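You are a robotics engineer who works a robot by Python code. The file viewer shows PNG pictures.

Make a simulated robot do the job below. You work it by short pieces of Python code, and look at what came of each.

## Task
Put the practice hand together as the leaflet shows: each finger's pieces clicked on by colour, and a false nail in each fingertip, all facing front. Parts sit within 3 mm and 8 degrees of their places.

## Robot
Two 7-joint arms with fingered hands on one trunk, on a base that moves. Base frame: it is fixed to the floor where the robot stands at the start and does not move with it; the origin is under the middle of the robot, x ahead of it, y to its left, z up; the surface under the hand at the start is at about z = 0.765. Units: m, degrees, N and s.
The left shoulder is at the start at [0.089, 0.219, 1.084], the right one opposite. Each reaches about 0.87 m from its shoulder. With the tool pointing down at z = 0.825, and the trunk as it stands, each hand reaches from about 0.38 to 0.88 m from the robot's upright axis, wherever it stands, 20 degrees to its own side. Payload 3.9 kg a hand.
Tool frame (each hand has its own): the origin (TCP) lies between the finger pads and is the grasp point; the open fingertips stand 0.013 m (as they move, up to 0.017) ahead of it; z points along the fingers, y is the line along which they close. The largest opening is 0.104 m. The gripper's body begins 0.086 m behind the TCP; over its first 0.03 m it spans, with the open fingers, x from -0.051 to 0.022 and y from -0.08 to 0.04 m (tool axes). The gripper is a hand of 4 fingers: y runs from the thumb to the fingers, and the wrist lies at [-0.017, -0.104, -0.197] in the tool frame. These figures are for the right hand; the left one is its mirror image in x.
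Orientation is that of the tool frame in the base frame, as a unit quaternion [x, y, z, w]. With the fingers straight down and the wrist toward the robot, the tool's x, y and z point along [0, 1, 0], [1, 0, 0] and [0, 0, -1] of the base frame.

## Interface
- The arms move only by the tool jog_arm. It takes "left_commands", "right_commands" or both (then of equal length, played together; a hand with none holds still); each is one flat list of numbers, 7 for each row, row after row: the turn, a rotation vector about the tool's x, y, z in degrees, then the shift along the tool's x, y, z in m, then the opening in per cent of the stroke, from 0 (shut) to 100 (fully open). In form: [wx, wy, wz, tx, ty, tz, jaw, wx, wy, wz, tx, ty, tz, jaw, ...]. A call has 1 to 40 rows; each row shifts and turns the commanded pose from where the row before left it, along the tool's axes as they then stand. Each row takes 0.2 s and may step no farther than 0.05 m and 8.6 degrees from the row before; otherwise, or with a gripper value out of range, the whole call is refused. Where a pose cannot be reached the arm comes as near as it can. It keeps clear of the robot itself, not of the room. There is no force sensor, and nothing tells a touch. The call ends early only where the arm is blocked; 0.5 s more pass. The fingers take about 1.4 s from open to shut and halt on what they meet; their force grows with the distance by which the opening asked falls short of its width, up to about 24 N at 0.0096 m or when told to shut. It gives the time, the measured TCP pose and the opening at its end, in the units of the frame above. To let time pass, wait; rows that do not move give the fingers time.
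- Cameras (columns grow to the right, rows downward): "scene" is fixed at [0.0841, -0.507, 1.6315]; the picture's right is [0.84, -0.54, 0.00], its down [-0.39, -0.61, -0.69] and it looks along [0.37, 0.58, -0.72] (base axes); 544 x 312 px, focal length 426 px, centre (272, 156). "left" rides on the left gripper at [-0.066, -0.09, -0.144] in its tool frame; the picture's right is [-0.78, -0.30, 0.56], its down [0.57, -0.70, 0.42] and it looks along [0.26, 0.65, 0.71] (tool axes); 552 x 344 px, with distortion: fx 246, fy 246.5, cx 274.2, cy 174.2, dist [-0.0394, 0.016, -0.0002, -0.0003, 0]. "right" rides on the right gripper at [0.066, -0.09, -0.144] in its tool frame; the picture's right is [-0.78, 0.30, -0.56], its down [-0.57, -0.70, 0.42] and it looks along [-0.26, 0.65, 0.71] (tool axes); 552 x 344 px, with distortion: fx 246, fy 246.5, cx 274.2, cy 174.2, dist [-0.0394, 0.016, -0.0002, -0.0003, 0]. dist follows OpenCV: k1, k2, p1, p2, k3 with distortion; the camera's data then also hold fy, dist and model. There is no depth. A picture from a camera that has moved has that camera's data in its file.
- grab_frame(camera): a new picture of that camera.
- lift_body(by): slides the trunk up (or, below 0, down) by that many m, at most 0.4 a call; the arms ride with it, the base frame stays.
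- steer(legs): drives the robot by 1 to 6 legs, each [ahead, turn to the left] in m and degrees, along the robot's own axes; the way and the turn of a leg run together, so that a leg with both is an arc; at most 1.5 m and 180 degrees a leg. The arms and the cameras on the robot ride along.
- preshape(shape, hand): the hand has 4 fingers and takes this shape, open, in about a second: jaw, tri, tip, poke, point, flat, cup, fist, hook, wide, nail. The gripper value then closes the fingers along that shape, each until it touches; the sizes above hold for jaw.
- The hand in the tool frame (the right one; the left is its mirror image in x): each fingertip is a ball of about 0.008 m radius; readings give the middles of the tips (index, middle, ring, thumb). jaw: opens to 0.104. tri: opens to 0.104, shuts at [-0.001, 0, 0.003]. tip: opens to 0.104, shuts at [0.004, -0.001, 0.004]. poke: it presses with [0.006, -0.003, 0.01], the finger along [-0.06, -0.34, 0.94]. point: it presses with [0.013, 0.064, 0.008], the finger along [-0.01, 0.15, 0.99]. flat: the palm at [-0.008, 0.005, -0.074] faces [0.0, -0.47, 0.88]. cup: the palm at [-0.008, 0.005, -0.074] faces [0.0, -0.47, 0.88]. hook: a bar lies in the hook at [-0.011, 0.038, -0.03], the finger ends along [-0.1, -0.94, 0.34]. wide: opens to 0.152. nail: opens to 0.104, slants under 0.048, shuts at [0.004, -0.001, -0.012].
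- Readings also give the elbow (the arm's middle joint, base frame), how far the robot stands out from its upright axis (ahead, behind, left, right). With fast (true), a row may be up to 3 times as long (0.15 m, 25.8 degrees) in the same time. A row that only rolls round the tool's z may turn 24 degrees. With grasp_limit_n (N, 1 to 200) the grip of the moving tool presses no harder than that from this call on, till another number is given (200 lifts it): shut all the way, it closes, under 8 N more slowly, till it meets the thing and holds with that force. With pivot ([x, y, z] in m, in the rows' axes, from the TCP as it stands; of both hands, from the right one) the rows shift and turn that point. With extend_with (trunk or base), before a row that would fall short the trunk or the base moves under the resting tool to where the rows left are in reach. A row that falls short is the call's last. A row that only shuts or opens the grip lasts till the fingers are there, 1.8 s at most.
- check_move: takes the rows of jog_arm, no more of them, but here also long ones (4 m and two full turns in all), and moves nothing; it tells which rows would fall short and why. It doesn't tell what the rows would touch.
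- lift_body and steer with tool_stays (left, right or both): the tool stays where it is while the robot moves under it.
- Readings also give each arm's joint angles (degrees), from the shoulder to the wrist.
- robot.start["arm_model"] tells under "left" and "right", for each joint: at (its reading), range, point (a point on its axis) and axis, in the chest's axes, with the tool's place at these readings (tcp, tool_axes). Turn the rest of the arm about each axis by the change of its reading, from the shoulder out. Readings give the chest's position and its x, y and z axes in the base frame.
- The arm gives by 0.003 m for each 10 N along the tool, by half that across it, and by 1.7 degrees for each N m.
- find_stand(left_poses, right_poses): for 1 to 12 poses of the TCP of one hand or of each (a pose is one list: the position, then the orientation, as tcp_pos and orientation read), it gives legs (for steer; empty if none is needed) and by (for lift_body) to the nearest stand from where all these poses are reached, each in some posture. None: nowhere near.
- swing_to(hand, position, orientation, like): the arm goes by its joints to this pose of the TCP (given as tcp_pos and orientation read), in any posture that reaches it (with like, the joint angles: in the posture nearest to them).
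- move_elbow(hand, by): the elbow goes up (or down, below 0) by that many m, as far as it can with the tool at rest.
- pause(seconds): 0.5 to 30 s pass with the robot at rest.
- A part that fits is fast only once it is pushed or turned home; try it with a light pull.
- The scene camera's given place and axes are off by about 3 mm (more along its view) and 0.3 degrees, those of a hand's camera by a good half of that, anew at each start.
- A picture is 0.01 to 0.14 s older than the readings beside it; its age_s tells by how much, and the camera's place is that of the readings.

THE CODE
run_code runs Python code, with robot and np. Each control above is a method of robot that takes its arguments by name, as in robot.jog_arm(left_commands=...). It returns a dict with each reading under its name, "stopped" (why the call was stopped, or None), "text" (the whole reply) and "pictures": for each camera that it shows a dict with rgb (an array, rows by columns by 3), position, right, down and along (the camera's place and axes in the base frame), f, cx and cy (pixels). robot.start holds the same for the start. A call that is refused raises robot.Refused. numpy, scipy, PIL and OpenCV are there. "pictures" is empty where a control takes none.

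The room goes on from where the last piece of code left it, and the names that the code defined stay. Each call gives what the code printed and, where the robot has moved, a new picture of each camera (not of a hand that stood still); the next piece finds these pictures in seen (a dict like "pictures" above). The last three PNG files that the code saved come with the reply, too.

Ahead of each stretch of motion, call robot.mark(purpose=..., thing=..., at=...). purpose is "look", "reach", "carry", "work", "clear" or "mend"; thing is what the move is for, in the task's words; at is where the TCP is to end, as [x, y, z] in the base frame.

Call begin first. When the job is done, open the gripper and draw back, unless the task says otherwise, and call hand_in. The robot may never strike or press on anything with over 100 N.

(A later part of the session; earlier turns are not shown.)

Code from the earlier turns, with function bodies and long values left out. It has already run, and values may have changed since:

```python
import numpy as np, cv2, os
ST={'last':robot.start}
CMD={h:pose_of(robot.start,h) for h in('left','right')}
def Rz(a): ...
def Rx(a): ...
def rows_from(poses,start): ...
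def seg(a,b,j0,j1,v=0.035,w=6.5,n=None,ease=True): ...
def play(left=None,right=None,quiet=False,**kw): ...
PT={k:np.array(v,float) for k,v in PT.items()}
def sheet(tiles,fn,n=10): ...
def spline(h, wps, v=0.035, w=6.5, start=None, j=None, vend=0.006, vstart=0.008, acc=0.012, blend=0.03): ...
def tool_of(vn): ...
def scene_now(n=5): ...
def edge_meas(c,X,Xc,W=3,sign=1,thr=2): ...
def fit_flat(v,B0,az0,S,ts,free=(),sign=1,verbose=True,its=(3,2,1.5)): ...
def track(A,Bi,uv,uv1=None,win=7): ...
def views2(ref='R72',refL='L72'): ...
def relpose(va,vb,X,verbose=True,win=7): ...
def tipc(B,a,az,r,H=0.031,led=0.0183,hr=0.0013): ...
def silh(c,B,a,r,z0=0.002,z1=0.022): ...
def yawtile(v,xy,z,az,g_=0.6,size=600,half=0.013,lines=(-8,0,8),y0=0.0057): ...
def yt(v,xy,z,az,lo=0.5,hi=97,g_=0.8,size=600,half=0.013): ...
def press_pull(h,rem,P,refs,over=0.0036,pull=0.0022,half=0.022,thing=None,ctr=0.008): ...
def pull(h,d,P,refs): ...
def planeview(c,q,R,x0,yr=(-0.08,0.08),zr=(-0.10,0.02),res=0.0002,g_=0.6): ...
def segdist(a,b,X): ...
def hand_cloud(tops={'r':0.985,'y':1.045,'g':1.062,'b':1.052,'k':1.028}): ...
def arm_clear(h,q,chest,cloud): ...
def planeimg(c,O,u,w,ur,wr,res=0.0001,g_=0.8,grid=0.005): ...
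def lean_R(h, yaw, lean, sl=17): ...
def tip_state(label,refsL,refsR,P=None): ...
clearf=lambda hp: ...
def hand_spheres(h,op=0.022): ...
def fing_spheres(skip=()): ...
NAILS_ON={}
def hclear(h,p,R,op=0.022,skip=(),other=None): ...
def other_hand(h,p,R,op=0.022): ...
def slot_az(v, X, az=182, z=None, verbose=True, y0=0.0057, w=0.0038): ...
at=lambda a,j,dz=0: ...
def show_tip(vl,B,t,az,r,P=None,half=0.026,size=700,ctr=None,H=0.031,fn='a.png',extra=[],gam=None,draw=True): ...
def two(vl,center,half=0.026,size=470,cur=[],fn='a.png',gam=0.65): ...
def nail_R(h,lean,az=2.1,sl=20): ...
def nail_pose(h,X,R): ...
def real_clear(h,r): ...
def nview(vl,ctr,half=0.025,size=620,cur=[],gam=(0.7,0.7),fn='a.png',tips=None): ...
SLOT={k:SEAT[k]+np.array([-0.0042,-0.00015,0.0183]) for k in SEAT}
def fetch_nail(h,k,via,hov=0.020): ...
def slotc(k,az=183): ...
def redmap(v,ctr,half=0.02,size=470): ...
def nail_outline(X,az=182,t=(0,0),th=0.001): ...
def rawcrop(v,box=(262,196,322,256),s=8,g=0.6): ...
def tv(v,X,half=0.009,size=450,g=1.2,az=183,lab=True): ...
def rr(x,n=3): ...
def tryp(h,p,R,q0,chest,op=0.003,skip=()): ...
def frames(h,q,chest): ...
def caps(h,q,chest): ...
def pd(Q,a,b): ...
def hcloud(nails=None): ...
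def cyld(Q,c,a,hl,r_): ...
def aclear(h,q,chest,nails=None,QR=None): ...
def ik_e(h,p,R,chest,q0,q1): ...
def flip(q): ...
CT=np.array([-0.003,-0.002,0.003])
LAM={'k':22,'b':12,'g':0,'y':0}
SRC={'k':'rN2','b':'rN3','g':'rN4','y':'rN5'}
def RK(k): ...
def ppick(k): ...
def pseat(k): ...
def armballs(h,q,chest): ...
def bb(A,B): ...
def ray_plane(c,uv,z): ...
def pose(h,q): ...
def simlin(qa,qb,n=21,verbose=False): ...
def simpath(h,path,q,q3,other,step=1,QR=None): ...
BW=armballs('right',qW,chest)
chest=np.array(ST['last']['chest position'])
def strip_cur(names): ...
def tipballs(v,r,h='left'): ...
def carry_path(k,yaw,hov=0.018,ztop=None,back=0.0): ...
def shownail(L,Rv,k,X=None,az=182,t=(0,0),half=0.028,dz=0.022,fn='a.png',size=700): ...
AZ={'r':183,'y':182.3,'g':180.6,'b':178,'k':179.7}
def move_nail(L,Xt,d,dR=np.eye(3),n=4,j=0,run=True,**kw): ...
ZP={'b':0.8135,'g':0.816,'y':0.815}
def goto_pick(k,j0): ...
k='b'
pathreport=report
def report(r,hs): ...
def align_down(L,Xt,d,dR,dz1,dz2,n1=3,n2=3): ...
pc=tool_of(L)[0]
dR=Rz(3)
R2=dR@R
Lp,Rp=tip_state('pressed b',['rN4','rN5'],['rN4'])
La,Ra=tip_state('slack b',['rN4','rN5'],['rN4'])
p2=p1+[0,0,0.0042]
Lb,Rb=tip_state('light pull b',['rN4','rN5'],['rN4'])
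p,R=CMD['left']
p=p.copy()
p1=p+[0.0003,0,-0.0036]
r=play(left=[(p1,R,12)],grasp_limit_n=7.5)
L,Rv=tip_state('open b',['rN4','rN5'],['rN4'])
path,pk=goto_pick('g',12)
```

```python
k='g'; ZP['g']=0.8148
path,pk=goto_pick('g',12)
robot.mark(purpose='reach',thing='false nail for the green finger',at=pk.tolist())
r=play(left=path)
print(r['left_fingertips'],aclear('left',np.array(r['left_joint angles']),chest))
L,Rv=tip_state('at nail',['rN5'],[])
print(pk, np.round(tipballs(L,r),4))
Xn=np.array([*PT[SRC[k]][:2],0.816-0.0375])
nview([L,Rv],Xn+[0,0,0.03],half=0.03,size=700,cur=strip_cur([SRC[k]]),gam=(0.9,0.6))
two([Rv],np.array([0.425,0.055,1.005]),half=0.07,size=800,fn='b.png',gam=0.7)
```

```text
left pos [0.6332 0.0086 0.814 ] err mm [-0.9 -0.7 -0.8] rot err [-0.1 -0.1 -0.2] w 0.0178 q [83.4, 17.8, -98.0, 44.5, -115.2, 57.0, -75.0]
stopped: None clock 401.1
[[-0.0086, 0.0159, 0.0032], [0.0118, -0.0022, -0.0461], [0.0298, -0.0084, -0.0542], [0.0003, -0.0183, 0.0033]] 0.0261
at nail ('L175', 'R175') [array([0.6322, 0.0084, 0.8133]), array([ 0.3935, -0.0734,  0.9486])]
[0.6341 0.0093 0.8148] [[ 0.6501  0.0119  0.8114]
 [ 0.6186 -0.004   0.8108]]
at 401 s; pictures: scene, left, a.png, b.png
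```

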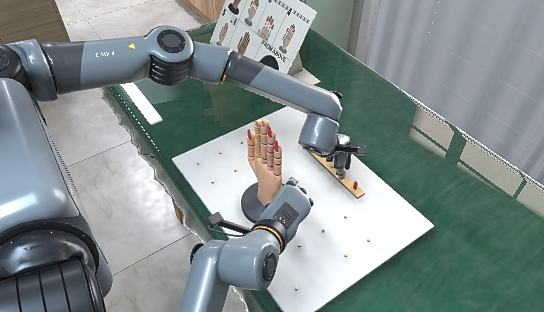

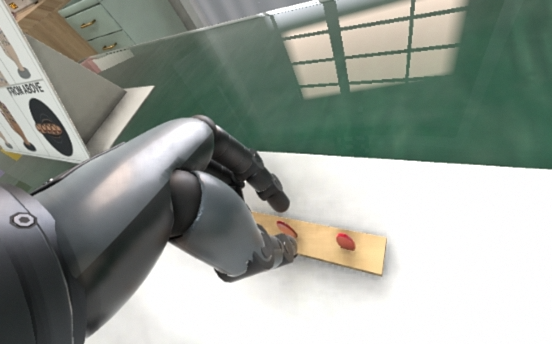

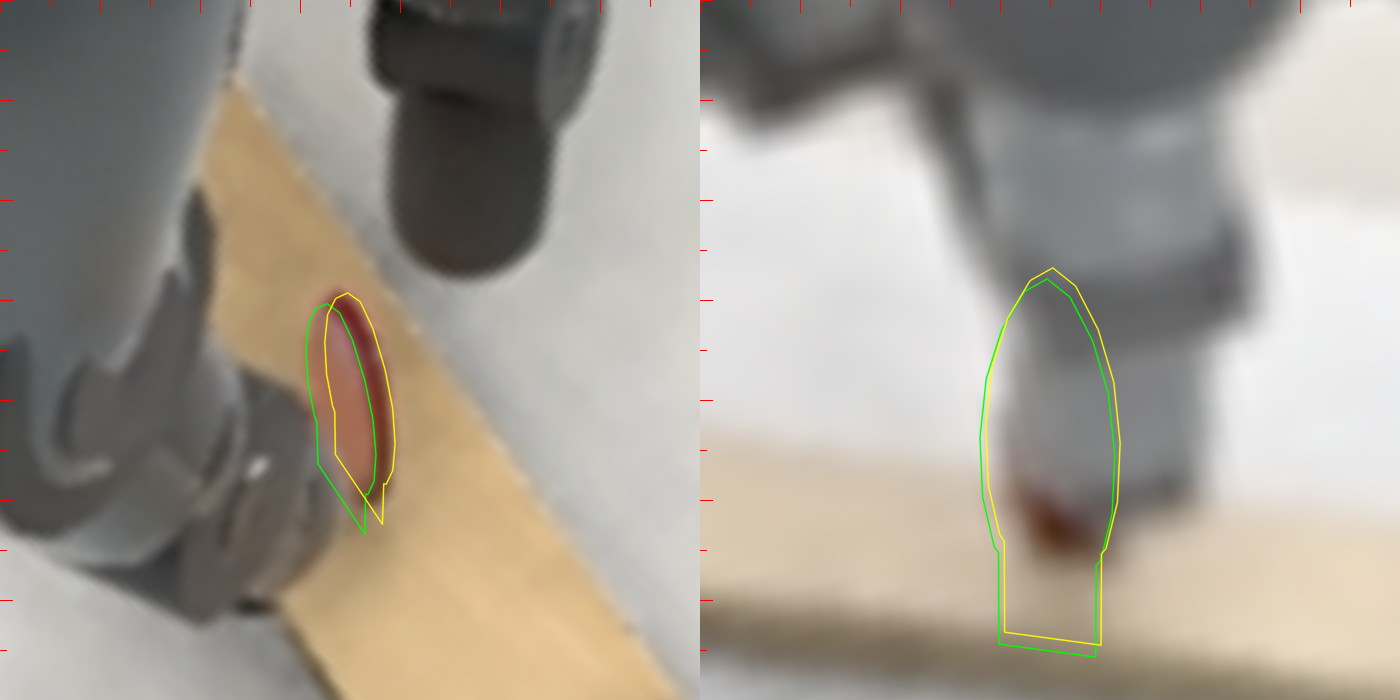

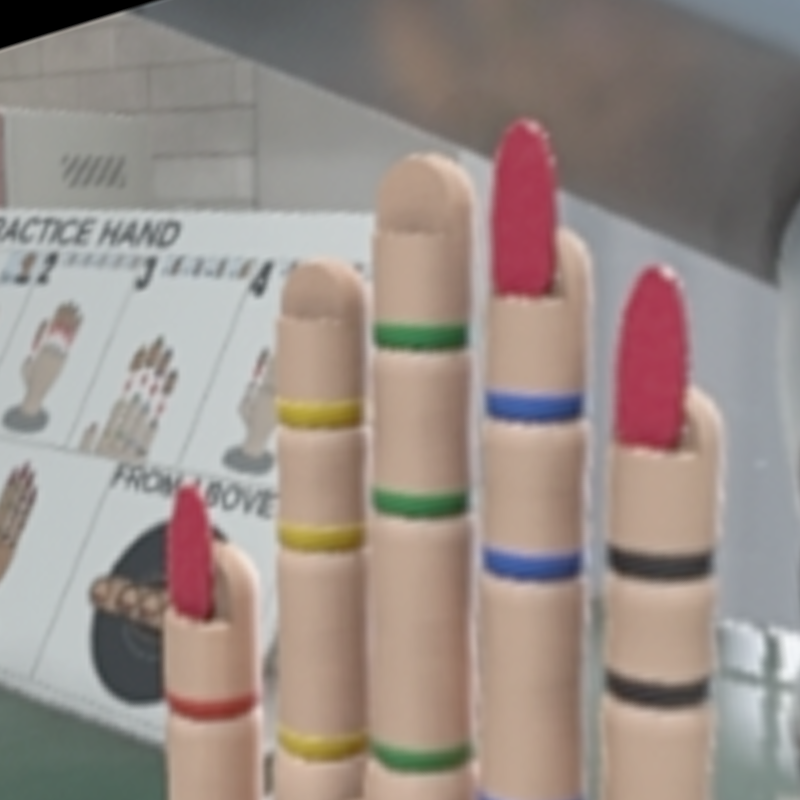

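```python
p,R=CMD['left']; p=p.copy(); p1=p+[0,0,0.0009]
r=play(left=[(p1,R,17),(p1,R,0)],grasp_limit_n=7.5)
print(r['left_fingertips'])
L,Rv=tip_state('gripped',['rN5'],[])
T=tipballs(L,r); print(np.round(T,4), np.degrees(np.arctan2(*(T[0]-T[1])[[1,0]])))
nview([L,Rv],Xn+[0,0,0.03],half=0.03,size=700,cur=strip_cur([SRC[k]]),gam=(0.9,0.6))
path,TAB=carry_path('g',-8,hov=0.0165,back=-0.0005)
pathreport(path)
Qh0,rad0=hcloud()
print(np.round([(np.linalg.norm(Qh0-(pp+RR_@TAB),axis=1)-rad0).min() for pp,RR_,j in path],3))
```

```text
left pos [0.6328 0.0074 0.8147] err mm [-1.3 -1.9 -1. ] rot err [-0.1 -0.1  0.1] w 0.0 q [83.5, 17.8, -97.9, 44.4, -115.2, 57.1, -75.1]
stopped: None clock 402.8
[[-0.007, 0.0014, 0.0043], [0.0106, -0.0028, -0.0501], [0.0299, -0.0071, -0.0578], [0.0026, -0.009, 0.0024]]
gripped ('L176', 'R176') [array([0.6324, 0.0087, 0.8148]), array([ 0.3935, -0.0734,  0.9486])]
[[0.6385 0.0036 0.8122]
 [0.6242 0.0042 0.8123]] -2.3579464881123116
[[   0.634    0.009    0.82     0.       0.027    0.043    0.064    0.      44.928 -113.053   56.552  -74.8  ]
 [   0.634    0.009    0.827    0.       0.027    0.043    0.065    0.      46.001 -112.659   57.053  -74.741]
 [   0.634    0.009    0.836    0.       0.029    0.045    0.067    0.      47.293 -112.125   57.677  -74.712]
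 [   0.634    0.009    0.85     0.       0.034    0.049    0.071    0.      49.107 -111.249   58.596  -74.759]
 [   0.634    0.009    0.872    0.       0.04     0.056    0.08     0.      51.678 -109.692   60.02   -75.05 ]
 [   0.631    0.011    0.904    0.       0.049    0.066    0.096    0.      55.72  -107.658   62.04   -75.209]
 [   0.619    0.016    0.941    0.       0.058    0.072    0.117    0.      63.493 -105.963   63.603  -75.45 ]
 [   0.604    0.023    0.977    0.       0.075    0.078    0.142    0.      70.805 -104.071   65.004  -76.066]
 [   0.588    0.029    1.013    0.       0.086    0.087    0.151    0.      76.807 -101.712   66.243  -77.509]
 [   0.573    0.036    1.049    0.       0.106    0.104    0.16     0.      81.711  -98.975   67.426  -79.647]
 [   0.552    0.043    1.079    0.       0.124    0.102    0.169    0.      87.228  -96.765   68.746  -80.784]
 [   0.518    0.049    1.094    0.       0.132    0.084    0.16     0.      95.357  -96.053   70.893  -77.931]
 [   0.484    0.055    1.105    0.       0.143    0.064    0.153    0.     102.849  -95.235   72.825  -75.139]
 [   0.458    0.058    1.107    0.       0.148    0.052    0.146    0.     108.275  -94.963   74.01   -72.411]
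 [   0.44     0.058    1.104    0.       0.15     0.044    0.14     0.     111.966  -95.11    74.648  -69.975]
 [   0.43     0.058    1.101    0.       0.15     0.04     0.136    0.     114.091  -95.199   75.005  -68.484]
 [   0.425    0.058    1.099    0.       0.15     0.038    0.134    0.     115.072  -95.438   75.093  -67.66 ]
 [   0.423    0.058    1.094    0.       0.146    0.034    0.131    0.     115.752  -96.014   75.011  -66.841]
 [   0.421    0.058    1.088    0.       0.142    0.028    0.127    0.     116.282  -96.755   74.86   -66.022]]
every row is in reach
left fingertips at the last pose, as n
[0.187 0.187 0.187 0.187 0.187 0.184 0.172 0.158 0.151 0.136 0.116 0.083 0.054 0.034 0.02  0.015 0.012 0.008 0.003]
at 403 s; pictures: scene, left, a.png
```

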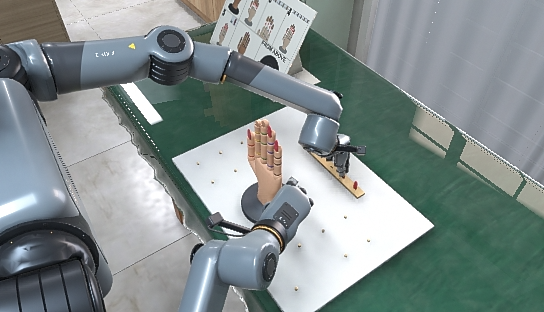

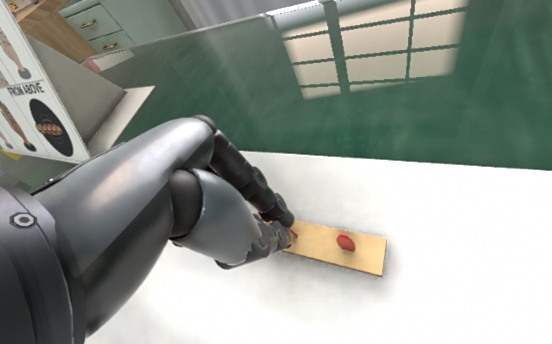

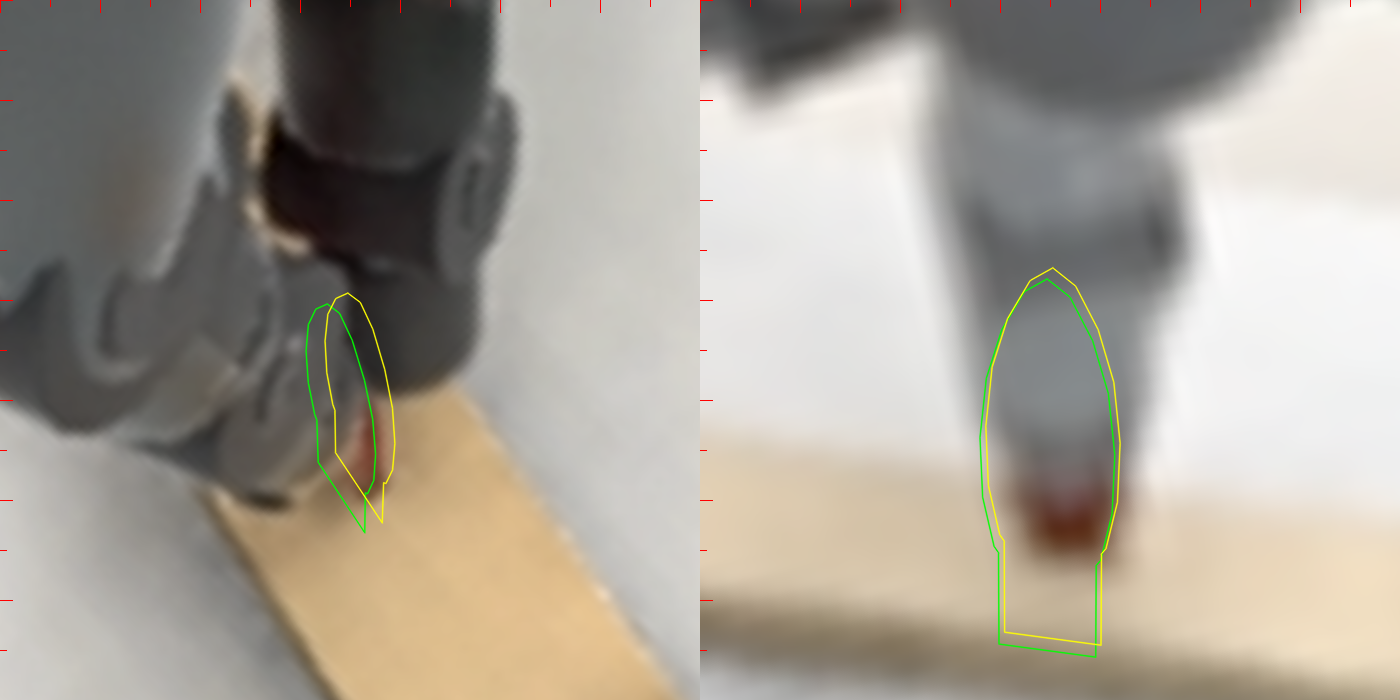

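```python
path,TAB=carry_path('g',3,hov=0.018,back=0.002)
qL=np.array(ST['last']['left_joint angles'])
o,q=simpath('left',path,qL,-98,BW,QR=hcloud()); print(o.min(0).round(3),o.max(0).round(1))
print(robot.check_move(left_commands=rows_from(path,CMD['left']))['text'][:30])
assert o[:,0].min()>0.015 and o[:,1].min()>0.012
robot.mark(purpose='carry',thing='false nail for the green finger',at=pseat('g').tolist())
r=play(left=path)
print(r['left_fingertips'])
L,Rv=tip_state('hover g',['rN5'],[])
pc,Rc=tool_of(L); Xt=pc+Rc@TAB; T=tipballs(L,r); print((Xt-SLOT[k])*1000, np.round(T,4), np.degrees(np.arctan2(*(T[0]-T[1])[[1,0]])))
shownail(L,Rv,k,Xt,az=AZ[k],dz=0.02,half=0.026)
nview([L,Rv],SLOT[k]+np.array([0,0,0.02]),half=0.026,size=700,gam=(0.7,0.7),fn='b.png')
```

```text
[   0.027    0.029    0.064    0.      45.091 -114.908   57.284  -75.51 ] [  0.1   0.1   0.2   0.  113.1 -94.5  82.9 -56.1]
every row is in reach
left fin
left pos [0.4227 0.0565 1.0887] err mm [-0.4 -1.2 -0.8] rot err [-0.  -0.1 -0.1] w 0.0 q [111.8, 60.8, -88.8, 113.4, -99.8, 88.2, -56.8]
stopped: None clock 406.9
[[-0.0068, 0.003, 0.0045], [0.0115, -0.0029, -0.0568], [0.0297, -0.0052, -0.0639], [0.0014, -0.0079, 0.0031]]
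hover g ('L177', 'R177') [array([0.4222, 0.0576, 1.0896]), array([ 0.3935, -0.0734,  0.9485])]
[ 1.1466 -0.2321 18.1148] [[0.4296 0.054  1.0867]
 [0.416  0.0525 1.0867]] 6.499769679738826
at 407 s; pictures: scene, left, a.png, b.png
```

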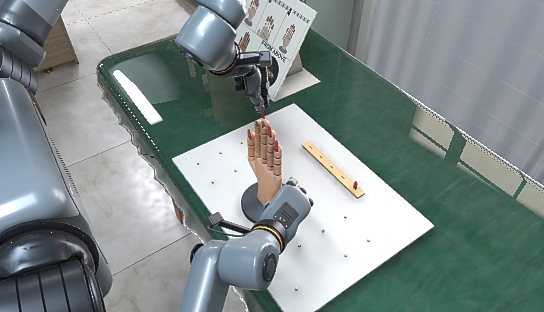

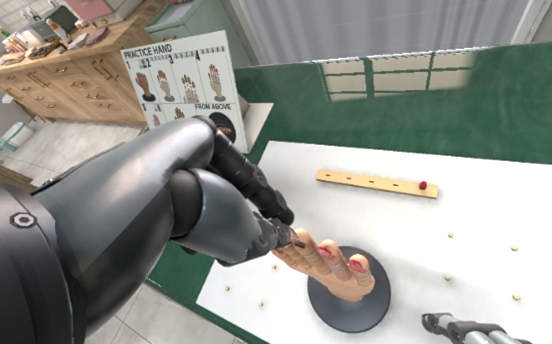

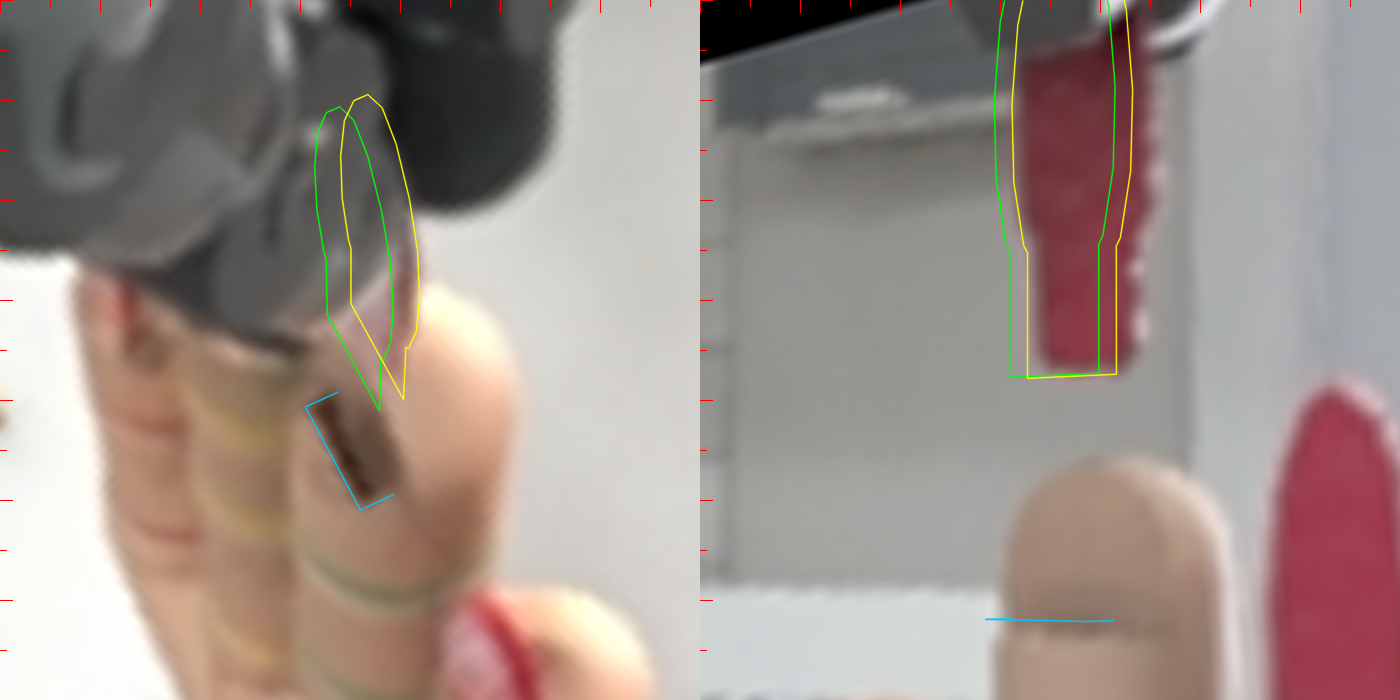

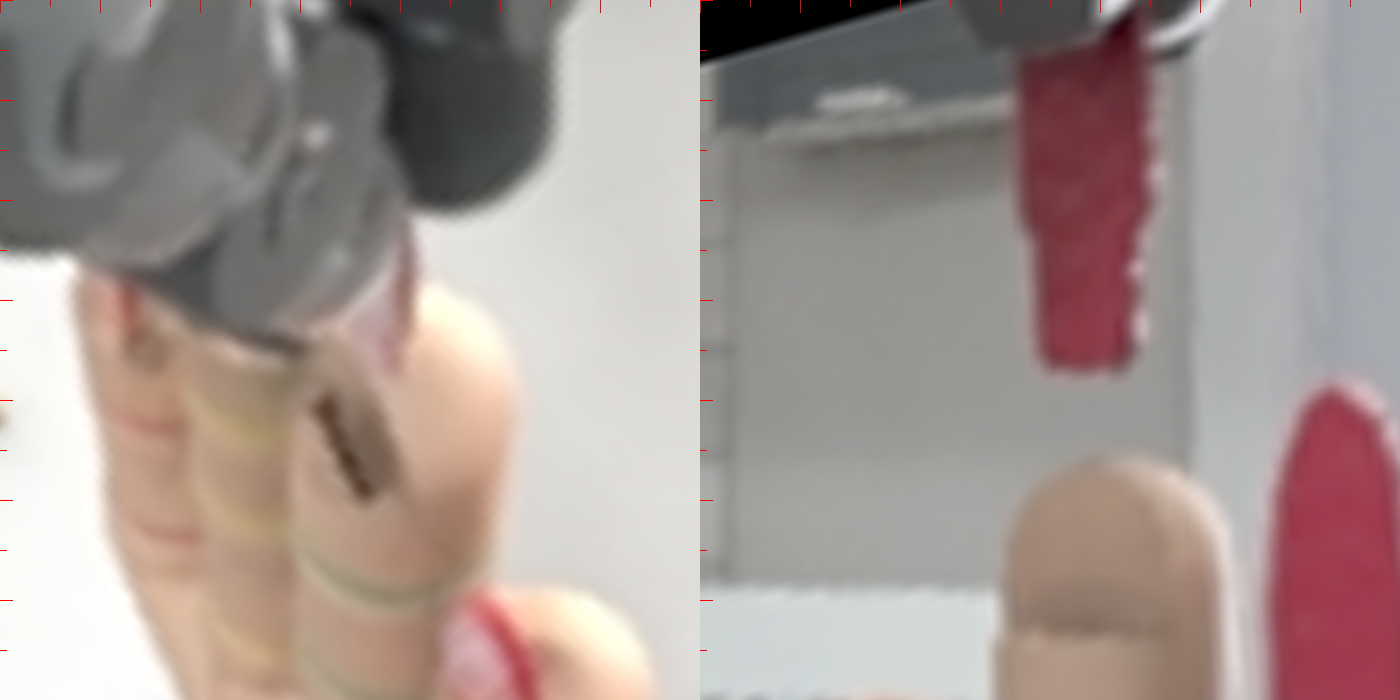

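```python
Xt=SLOT[k]+np.array([1.0,-0.1,19.2])/1000
r=align_down(L,Xt,(-1.2,0.1),Rz(-6)@Rx(1),-4,-12.4,n1=2,n2=3)
print(r['left_fingertips'])
L,Rv=tip_state('low g',['rN5'],[])
X=SLOT[k]+np.array([0,0,0.003])
nview([L,Rv],SLOT[k]+np.array([0,0,0.006]),half=0.014,size=700,gam=(0.7,0.55),cur=nail_outline(X,az=AZ[k])+slotc(k,az=AZ[k]),fn='b.png')
nview([L,Rv],SLOT[k]+np.array([0,0,0.006]),half=0.014,size=700,gam=(0.7,0.55),fn='c.png')
sheet([tv(v,SLOT[k],half=0.011,size=550,az=AZ[k],g=0.7) for v in ('L177',L)],'a.png',n=2)
```

```text
hclear 0.0198 0.0122
left pos [0.4224 0.0581 1.0735] err mm [0.2 0.7 0.3] rot err [-0.2 -0.1  0. ] w 0.0 q [111.5, 61.9, -90.7, 115.3, -101.7, 83.9, -60.7]
stopped: None clock 408.2
[[-0.0068, 0.003, 0.0045], [0.0115, -0.0029, -0.0568], [0.0297, -0.0052, -0.0639], [0.0017, -0.0068, 0.0031]]
low g ('L178', 'R178') [array([0.4203, 0.0576, 1.0734]), array([ 0.3935, -0.0733,  0.9486])]
at 408 s; pictures: scene, left, b.png, c.png, a.png
```

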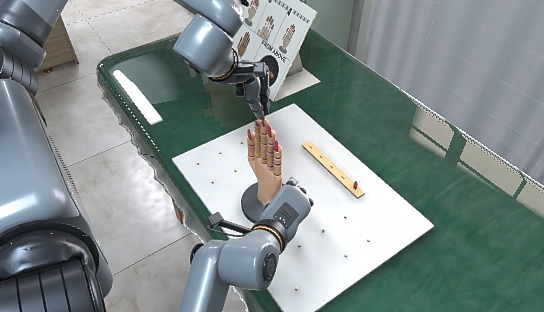

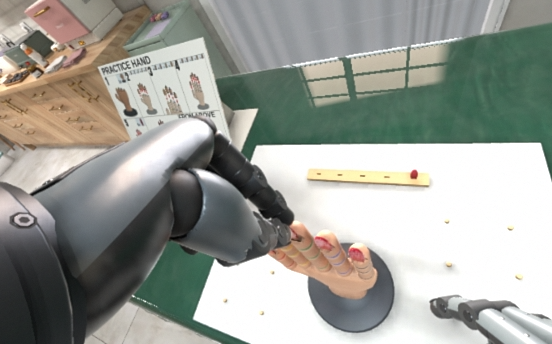

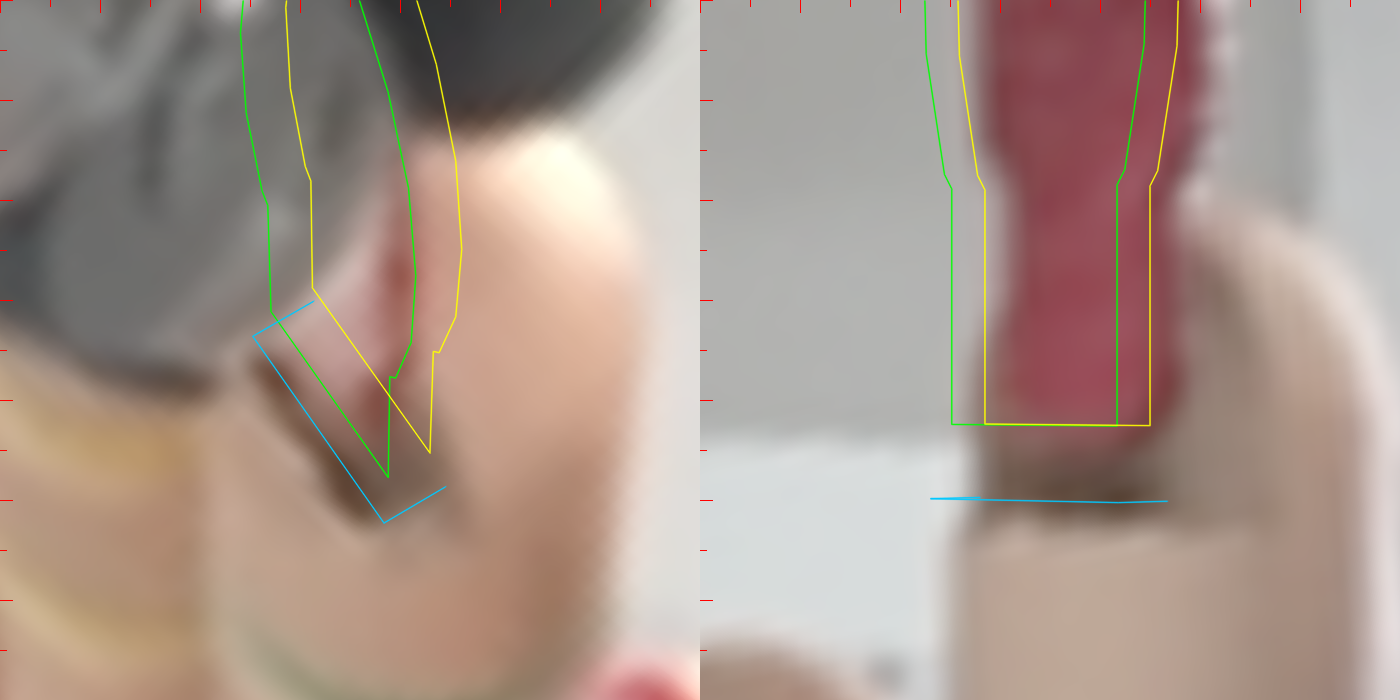

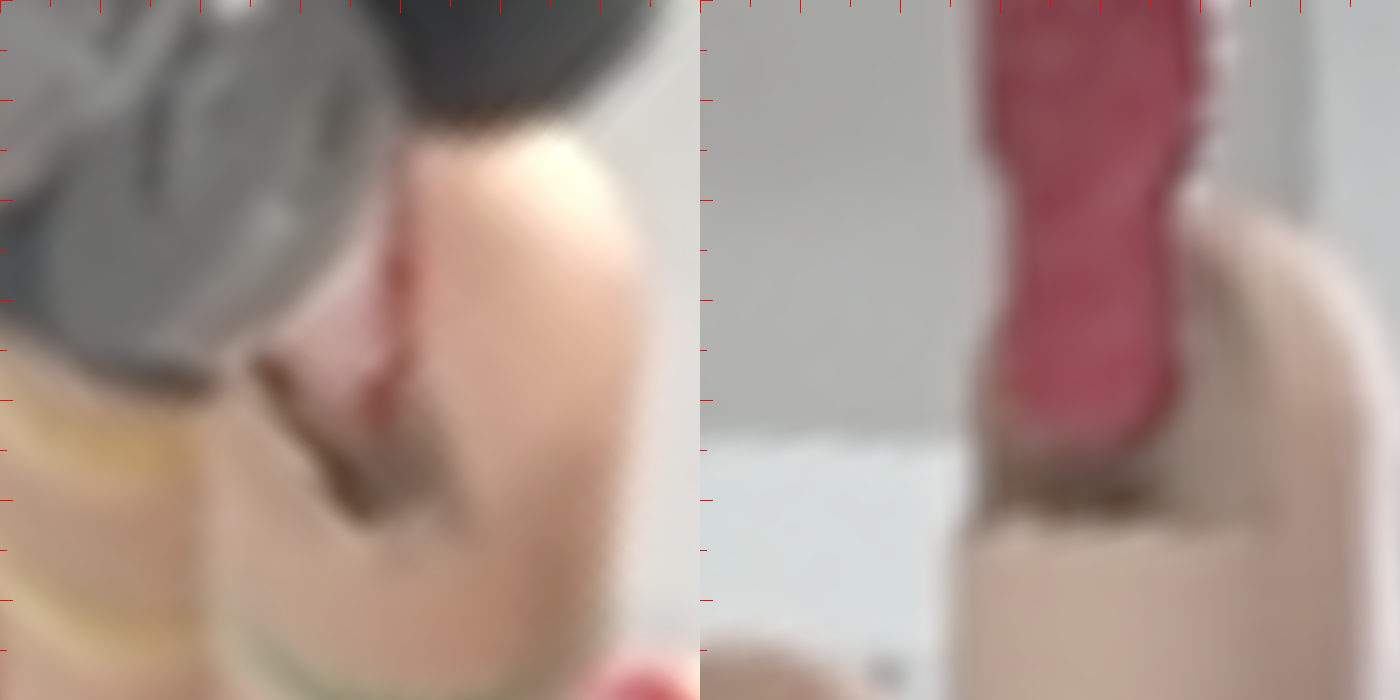

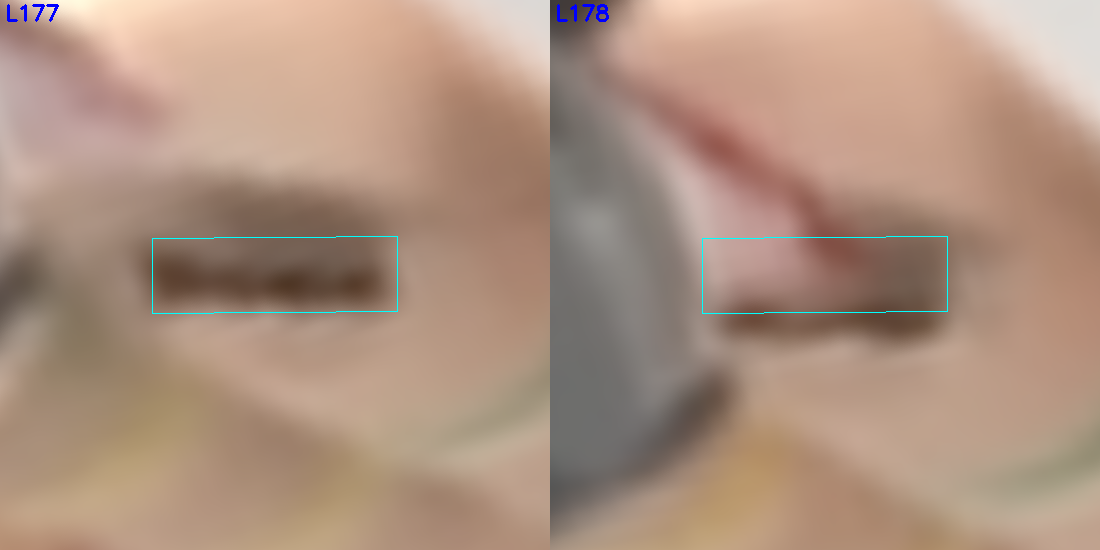

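```python
p,R=CMD['left']; p=p.copy()
p2=p+[0,-0.0003,-0.006]
r=play(left=seg((p,R),(p2,R),0,0,n=3))
print(r['left_fingertips'])
L,Rv=tip_state('feed g',['rN5'],[])
nview([L,Rv],SLOT[k]+np.array([0,0,0.01]),half=0.018,size=700,gam=(0.65,0.55),fn='c.png')
```

```text
left pos [0.4219 0.0577 1.068 ] err mm [-0.3  0.6  0.8] rot err [-0.2 -0.1  0. ] w 0.0 q [111.1, 61.5, -91.0, 115.5, -102.4, 83.6, -60.1]
stopped: None clock 409.1
[[-0.0073, 0.0043, 0.005], [0.0115, -0.0029, -0.0568], [0.0297, -0.0052, -0.0639], [0.0017, -0.0068, 0.0031]]
feed g ('L179', 'R179') [array([0.4211, 0.0563, 1.0675]), array([ 0.3935, -0.0733,  0.9486])]
at 409 s; pictures: scene, left, c.png
```

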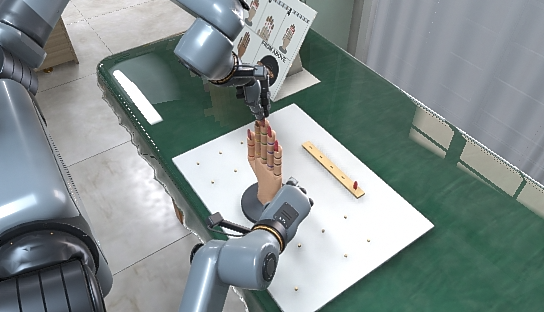

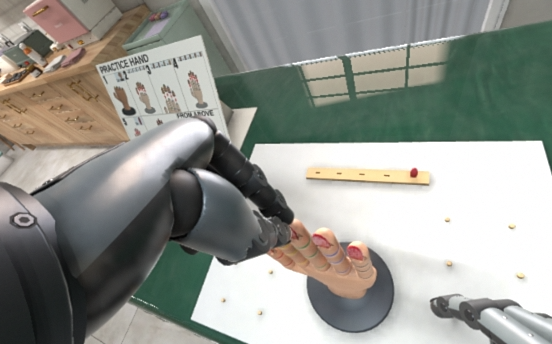

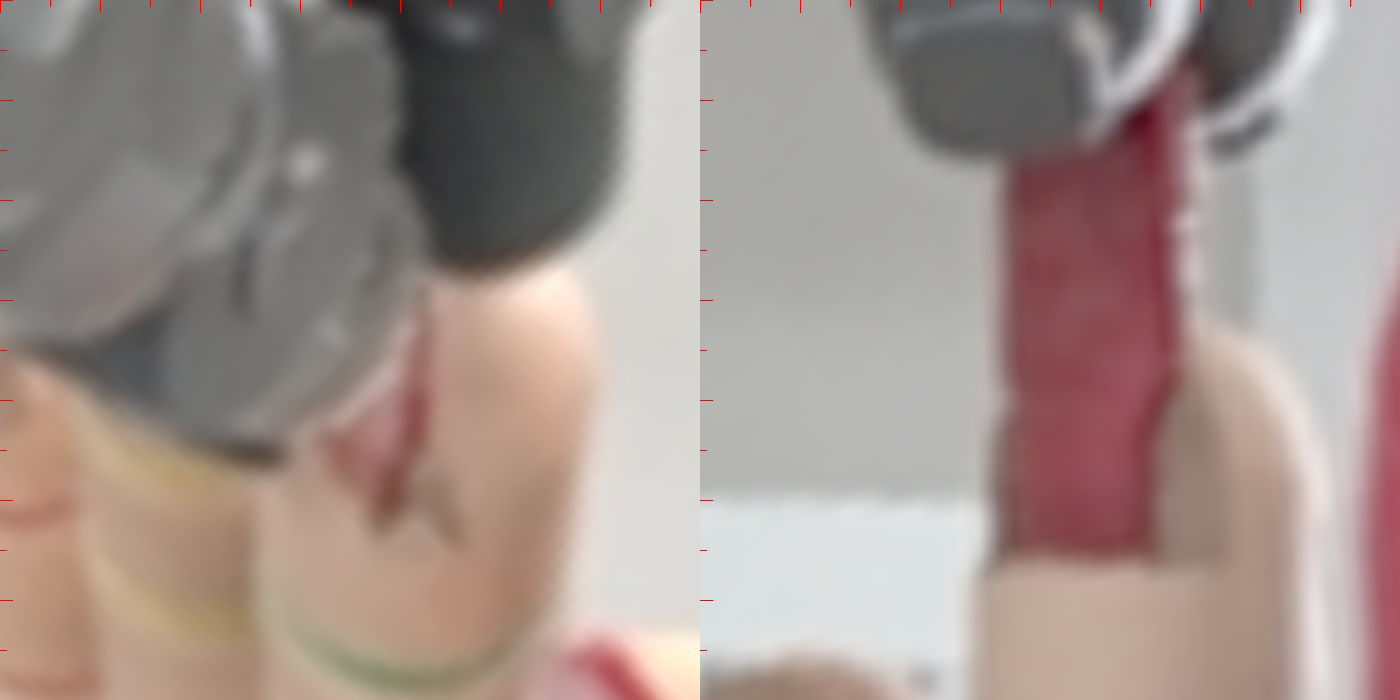

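```python
p,R=CMD['left']; p=p.copy()
p2=p+[-0.0006,0,-0.008]
r=play(left=seg((p,R),(p2,R),0,0,n=4))
print(r['left_fingertips'])
Lp,Rp=tip_state('seated g',['rN5'],[])
robot.mark(purpose='clear',thing='false nail in the green finger',at=p2.tolist())
p3=p2+[0,0,0.001]
r=play(left=[(p3,R,0),(p3,R,12)])
L,Rv=tip_state('open g',['rN5'],[])
two([Lp,L,Rp,Rv],SLOT[k]+np.array([0,0,0.012]),half=0.02,size=450,fn='a.png',gam={'L':0.7,'R':0.55})
NAILS_ON['g']=SLOT['g'].copy()
```

```text
left pos [0.4222 0.0563 1.0605] err mm [ 0.6 -0.8  1.3] rot err [-0.2 -0.2  0. ] w 0.0 q [110.5, 61.1, -91.3, 115.9, -103.2, 83.2, -59.1]
stopped: None clock 410.3
[[-0.0073, 0.0043, 0.005], [0.0115, -0.0029, -0.0568], [0.0297, -0.0052, -0.0639], [0.0017, -0.0068, 0.0031]]
seated g ('L180', 'R180') [array([0.4193, 0.0564, 1.0596]), array([ 0.3932, -0.0734,  0.9488])]
left pos [0.4203 0.0565 1.06  ] err mm [-1.3 -0.6 -0.2] rot err [-0.  -0.1  0. ] w 0.0126 q [110.5, 61.2, -91.3, 115.8, -103.1, 83.2, -59.3]
stopped: None clock 411.9
open g ('L181', 'R181') [array([0.4206, 0.0573, 1.0595]), array([ 0.3935, -0.0733,  0.9486])]
at 412 s; pictures: scene, left, a.png
```

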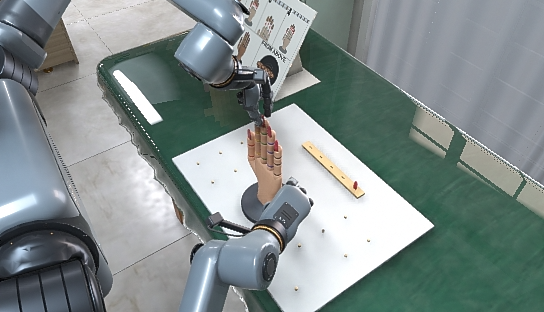

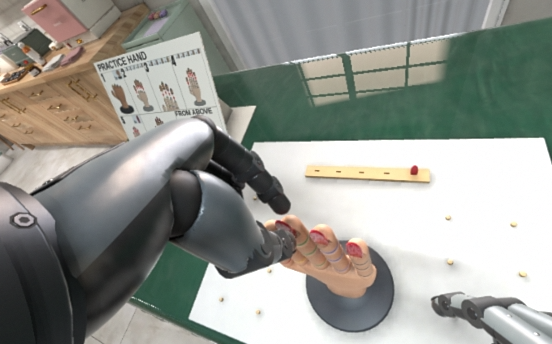

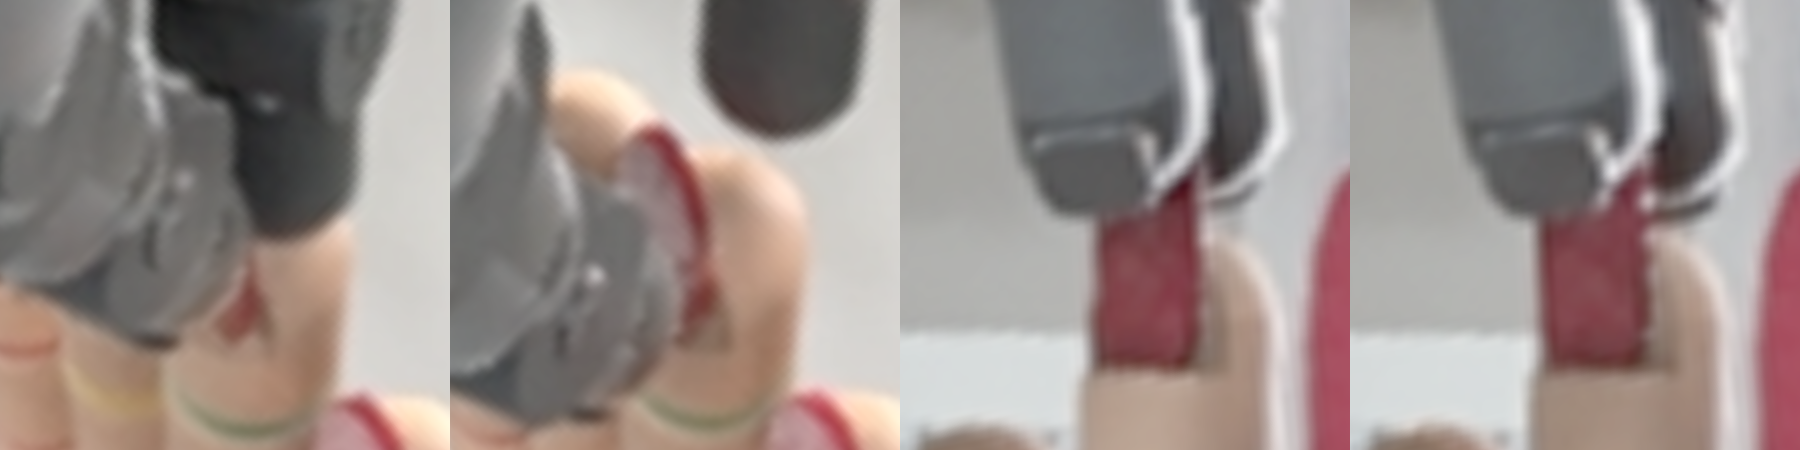

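```python
k='y'; QRn=hcloud()
qg=np.array([83.4,17.8,-98.0,44.5,-115.2,57.0,-75.0])
print('at nail 4 (real posture, all nails):',aclear('left',qg,chest,QR=QRn))
for dx,dz in ((0,0),(0,0.05),(0.04,0),(0.06,0.04)):
    ch=chest+[dx,0,dz]
    for lam in (0,-5,-10):
        LAM['y']=lam; pk=ppick('y'); pk[2]=0.8145; out=[]
        for q3 in (-88,-98,-110,-125):
            q,e=ik_e('left',pk,RK('y'),ch,qg,q3)
            out.append((q3,aclear('left',q,ch,QR=QRn),round(float(frames('left',q,ch)[3][0][2]),3)))
        qs_,e=ik_e('left',pseat('y'),RK('y'),ch,np.array([110.5,61.2,-91.3,115.8,-103.1,83.2,-59.3]),-91)
        print(dx,dz,lam,out,'j4',round(q[3]),'seat j4',round(qs_[3]),'hand',round(hclear('left',pseat('y'),RK('y'),op=0.003,skip=('y',)),4),round(hclear('left',pseat('y'),RK('y'),op=0.013,skip=('y',)),4))
LAM['y']=0
```

```text
at nail 4 (real posture, all nails): 0.0261
0 0 0 [(-88, 0.001, 1.142), (-98, 0.0056, 1.153), (-110, 0.0108, 1.164), (-125, 0.0169, 1.176)] j4 32 seat j4 119 hand 0.0064 0.0067
0 0 -5 [(-88, 0.0114, 1.143), (-98, 0.0143, 1.156), (-110, 0.0178, 1.171), (-125, 0.0218, 1.186)] j4 37 seat j4 120 hand 0.0064 0.0067
0 0 -10 [(-88, 0.0224, 1.143), (-98, 0.0238, 1.158), (-110, 0.0254, 1.175), (-125, 0.0272, 1.192)] j4 41 seat j4 122 hand 0.0064 0.0068
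0 0.05 0 [(-88, -0.0023, 1.16), (-98, 0.001, 1.162), (-110, 0.0044, 1.165), (-125, 0.0083, 1.167)] j4 16 seat j4 119 hand 0.0064 0.0067
0 0.05 -5 [(-88, 0.0057, 1.162), (-98, 0.0089, 1.169), (-110, 0.0122, 1.176), (-125, 0.0159, 1.183)] j4 24 seat j4 121 hand 0.0064 0.0067
0 0.05 -10 [(-88, 0.016, 1.162), (-98, 0.018, 1.172), (-110, 0.0203, 1.182), (-125, 0.0225, 1.192)] j4 30 seat j4 122 hand 0.0064 0.0068
0.04 0 0 [(-88, 0.0246, 1.149), (-98, 0.0299, 1.169), (-110, 0.0365, 1.191), (-125, 0.0442, 1.213)] j4 49 seat j4 126 hand 0.0064 0.0067
0.04 0 -5 [(-88, 0.033, 1.15), (-98, 0.0362, 1.172), (-110, 0.0356, 1.195), (-125, 0.0353, 1.219)] j4 53 seat j4 128 hand 0.0064 0.0067
0.04 0 -10 [(-88, 0.0287, 1.15), (-98, 0.0284, 1.173), (-110, 0.0283, 1.197), (-125, 0.0282, 1.223)] j4 56 seat j4 129 hand 0.0064 0.0068
0.06 0.04 0 [(-88, 0.0329, 1.165), (-98, 0.0397, 1.186), (-110, 0.0446, 1.208), (-125, 0.0442, 1.231)] j4 49 seat j4 130 hand 0.0064 0.0067
0.06 0.04 -5 [(-88, 0.0359, 1.166), (-98, 0.0352, 1.188), (-110, 0.0348, 1.212), (-125, 0.0346, 1.237)] j4 53 seat j4 132 hand 0.0064 0.0067
0.06 0.04 -10 [(-88, 0.0284, 1.167), (-98, 0.0281, 1.19), (-110, 0.0281, 1.215), (-125, 0.0283, 1.241)] j4 56 seat j4 134 hand 0.0064 0.0068
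at 412 s; pictures: none, as the robot has not moved
```

```python
for yaw in (0,-5,-10):
    for lam in (-4,-7):
        LAM['y']=lam; R=Rz(yaw)@RK('y'); pk=np.array([*PT['rN5'][:2],0.81])-R@CT; pk[2]=0.8145; out=[]
        for q3 in (-88,-98):
            q,e=ik_e('left',pk,R,chest,qg,q3); out.append(aclear('left',q,chest,QR=QRn))
        print(yaw,lam,out,rr(q,0))
LAM['y']=0
```

```text
0 -4 [0.0093, 0.0125] [84.0, 11.0, -98.0, 37.0, -111.0, 54.0, -76.0]
0 -7 [0.0158, 0.0181] [83.0, 14.0, -98.0, 39.0, -110.0, 52.0, -75.0]
-5 -4 [0.0158, 0.0182] [83.0, 13.0, -98.0, 39.0, -111.0, 51.0, -80.0]
-5 -7 [0.0228, 0.0242] [83.0, 15.0, -98.0, 41.0, -109.0, 49.0, -80.0]
-10 -4 [0.0227, 0.0243] [83.0, 15.0, -98.0, 41.0, -110.0, 48.0, -85.0]
-10 -7 [0.0301, 0.0309] [83.0, 17.0, -98.0, 42.0, -108.0, 46.0, -85.0]
at 412 s; pictures: none, as the robot has not moved
```

```python
LAM['y']=-5
p,R=CMD['left']; p=p.copy(); R2=Rz(-7)@RK('y')
pk=np.array([*PT['rN5'][:2],0.81])-R2@CT; pk[2]=0.8148; pk+=[0.0012,0.0006,0]
zt=p[2]+0.042
wps=[(p+[0,0,0.022],R,15),(np.r_[p[:2]+[0.01,0],zt-0.004],R,20),(np.array([0.50,0.05,zt]),R2,20),(np.array([0.59,0.0,1.02]),R2,20),(pk+[0,0,0.10],R2,20),(pk+[0,0,0.03],R2,19),(pk,R2,17)]
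path=spline('left',wps,v=0.04,acc=0.012,blend=0.03)
pathreport(path,q3=-92)
```

```text
[[   0.422    0.057    1.068   13.078    0.111    0.002    0.116    0.     115.645 -102.142   82.94   -59.976]
 [   0.423    0.057    1.083   15.455    0.124    0.014    0.124    0.     114.746 -100.192   83.261  -61.648]
 [   0.439    0.056    1.099   20.       0.132    0.027    0.135    0.     111.258  -98.734   82.179  -65.366]
 [   0.474    0.053    1.101   20.       0.126    0.042    0.144    0.     105.175  -98.431   76.912  -71.068]
 [   0.508    0.044    1.092   20.       0.117    0.066    0.15     0.      98.215  -98.524   72.33   -75.297]
 [   0.536    0.03     1.069   20.       0.1      0.078    0.148    0.      91.357 -100.601   70.43   -76.108]
 [   0.563    0.015    1.045   20.       0.089    0.089    0.144    0.      83.785 -102.374   68.435  -77.343]
 [   0.588    0.001    1.018   20.       0.087    0.089    0.143    0.      75.863 -103.909   66.301  -78.891]
 [   0.605   -0.012    0.985   20.       0.084    0.086    0.142    0.      69.074 -105.943   64.02   -79.689]
 [   0.621   -0.023    0.951   20.       0.069    0.083    0.122    0.      61.677 -107.781   61.515  -80.827]
 [   0.634   -0.032    0.915   20.       0.062    0.078    0.101    0.      53.804 -109.318   58.753  -82.386]
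 [   0.637   -0.035    0.882   19.538    0.051    0.067    0.082    0.      49.42  -111.355   56.418  -82.598]
 [   0.637   -0.035    0.858   19.186    0.042    0.058    0.071    0.      46.721 -113.033   54.682  -82.489]
 [   0.637   -0.035    0.842   18.788    0.037    0.052    0.065    0.      44.597 -114.023   53.453  -82.597]
 [   0.637   -0.035    0.833   18.186    0.032    0.05     0.063    0.      43.273 -114.525   52.731  -82.731]
 [   0.637   -0.035    0.827   17.791    0.028    0.049    0.062    0.      42.346 -114.832   52.242  -82.85 ]
 [   0.637   -0.035    0.821   17.395    0.025    0.049    0.061    0.      41.368 -115.119   51.738  -82.998]
 [   0.637   -0.035    0.815   17.       0.022    0.048    0.06     0.      40.336 -115.385   51.22   -83.176]]
every row is in reach
left fingertips at the last pose, as n
at 412 s; pictures: scene
```

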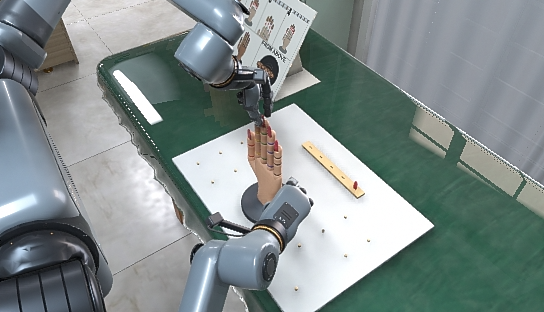

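```python
robot.mark(purpose='reach',thing='false nail for the yellow finger',at=pk.tolist())
r=play(left=path)
print(r['left_fingertips'],aclear('left',np.array(r['left_joint angles']),chest))
L,Rv=tip_state('at nail',['rN5'],[])
print(pk, np.round(tipballs(L,r),4))
Xn=np.array([*PT[SRC[k]][:2],0.816-0.0375])
nview([L,Rv],Xn+[0,0,0.03],half=0.03,size=700,cur=strip_cur([SRC[k]]),gam=(0.9,0.6))
two([Rv],np.array([0.425,0.055,1.005]),half=0.075,size=800,fn='b.png',gam=0.7)
```

```text
left pos [ 0.6376 -0.0362  0.8147] err mm [ 0.8 -1.3 -0.1] rot err [ 0.2  0.  -0. ] w 0.0178 q [82.7, 14.9, -96.2, 40.0, -111.1, 50.2, -82.8]
stopped: None clock 416.0
[[-0.0086, 0.016, 0.0042], [0.0108, -0.0044, -0.0464], [0.0304, -0.0073, -0.0538], [0.0, -0.0182, 0.0027]] 0.024
at nail ('L182', 'R182') [array([ 0.635 , -0.0354,  0.8137]), array([ 0.3935, -0.0734,  0.9485])]
[ 0.6368 -0.0349  0.8148] [[ 0.6533 -0.0346  0.8106]
 [ 0.6201 -0.0462  0.8129]]
at 416 s; pictures: scene, left, a.png, b.png
```

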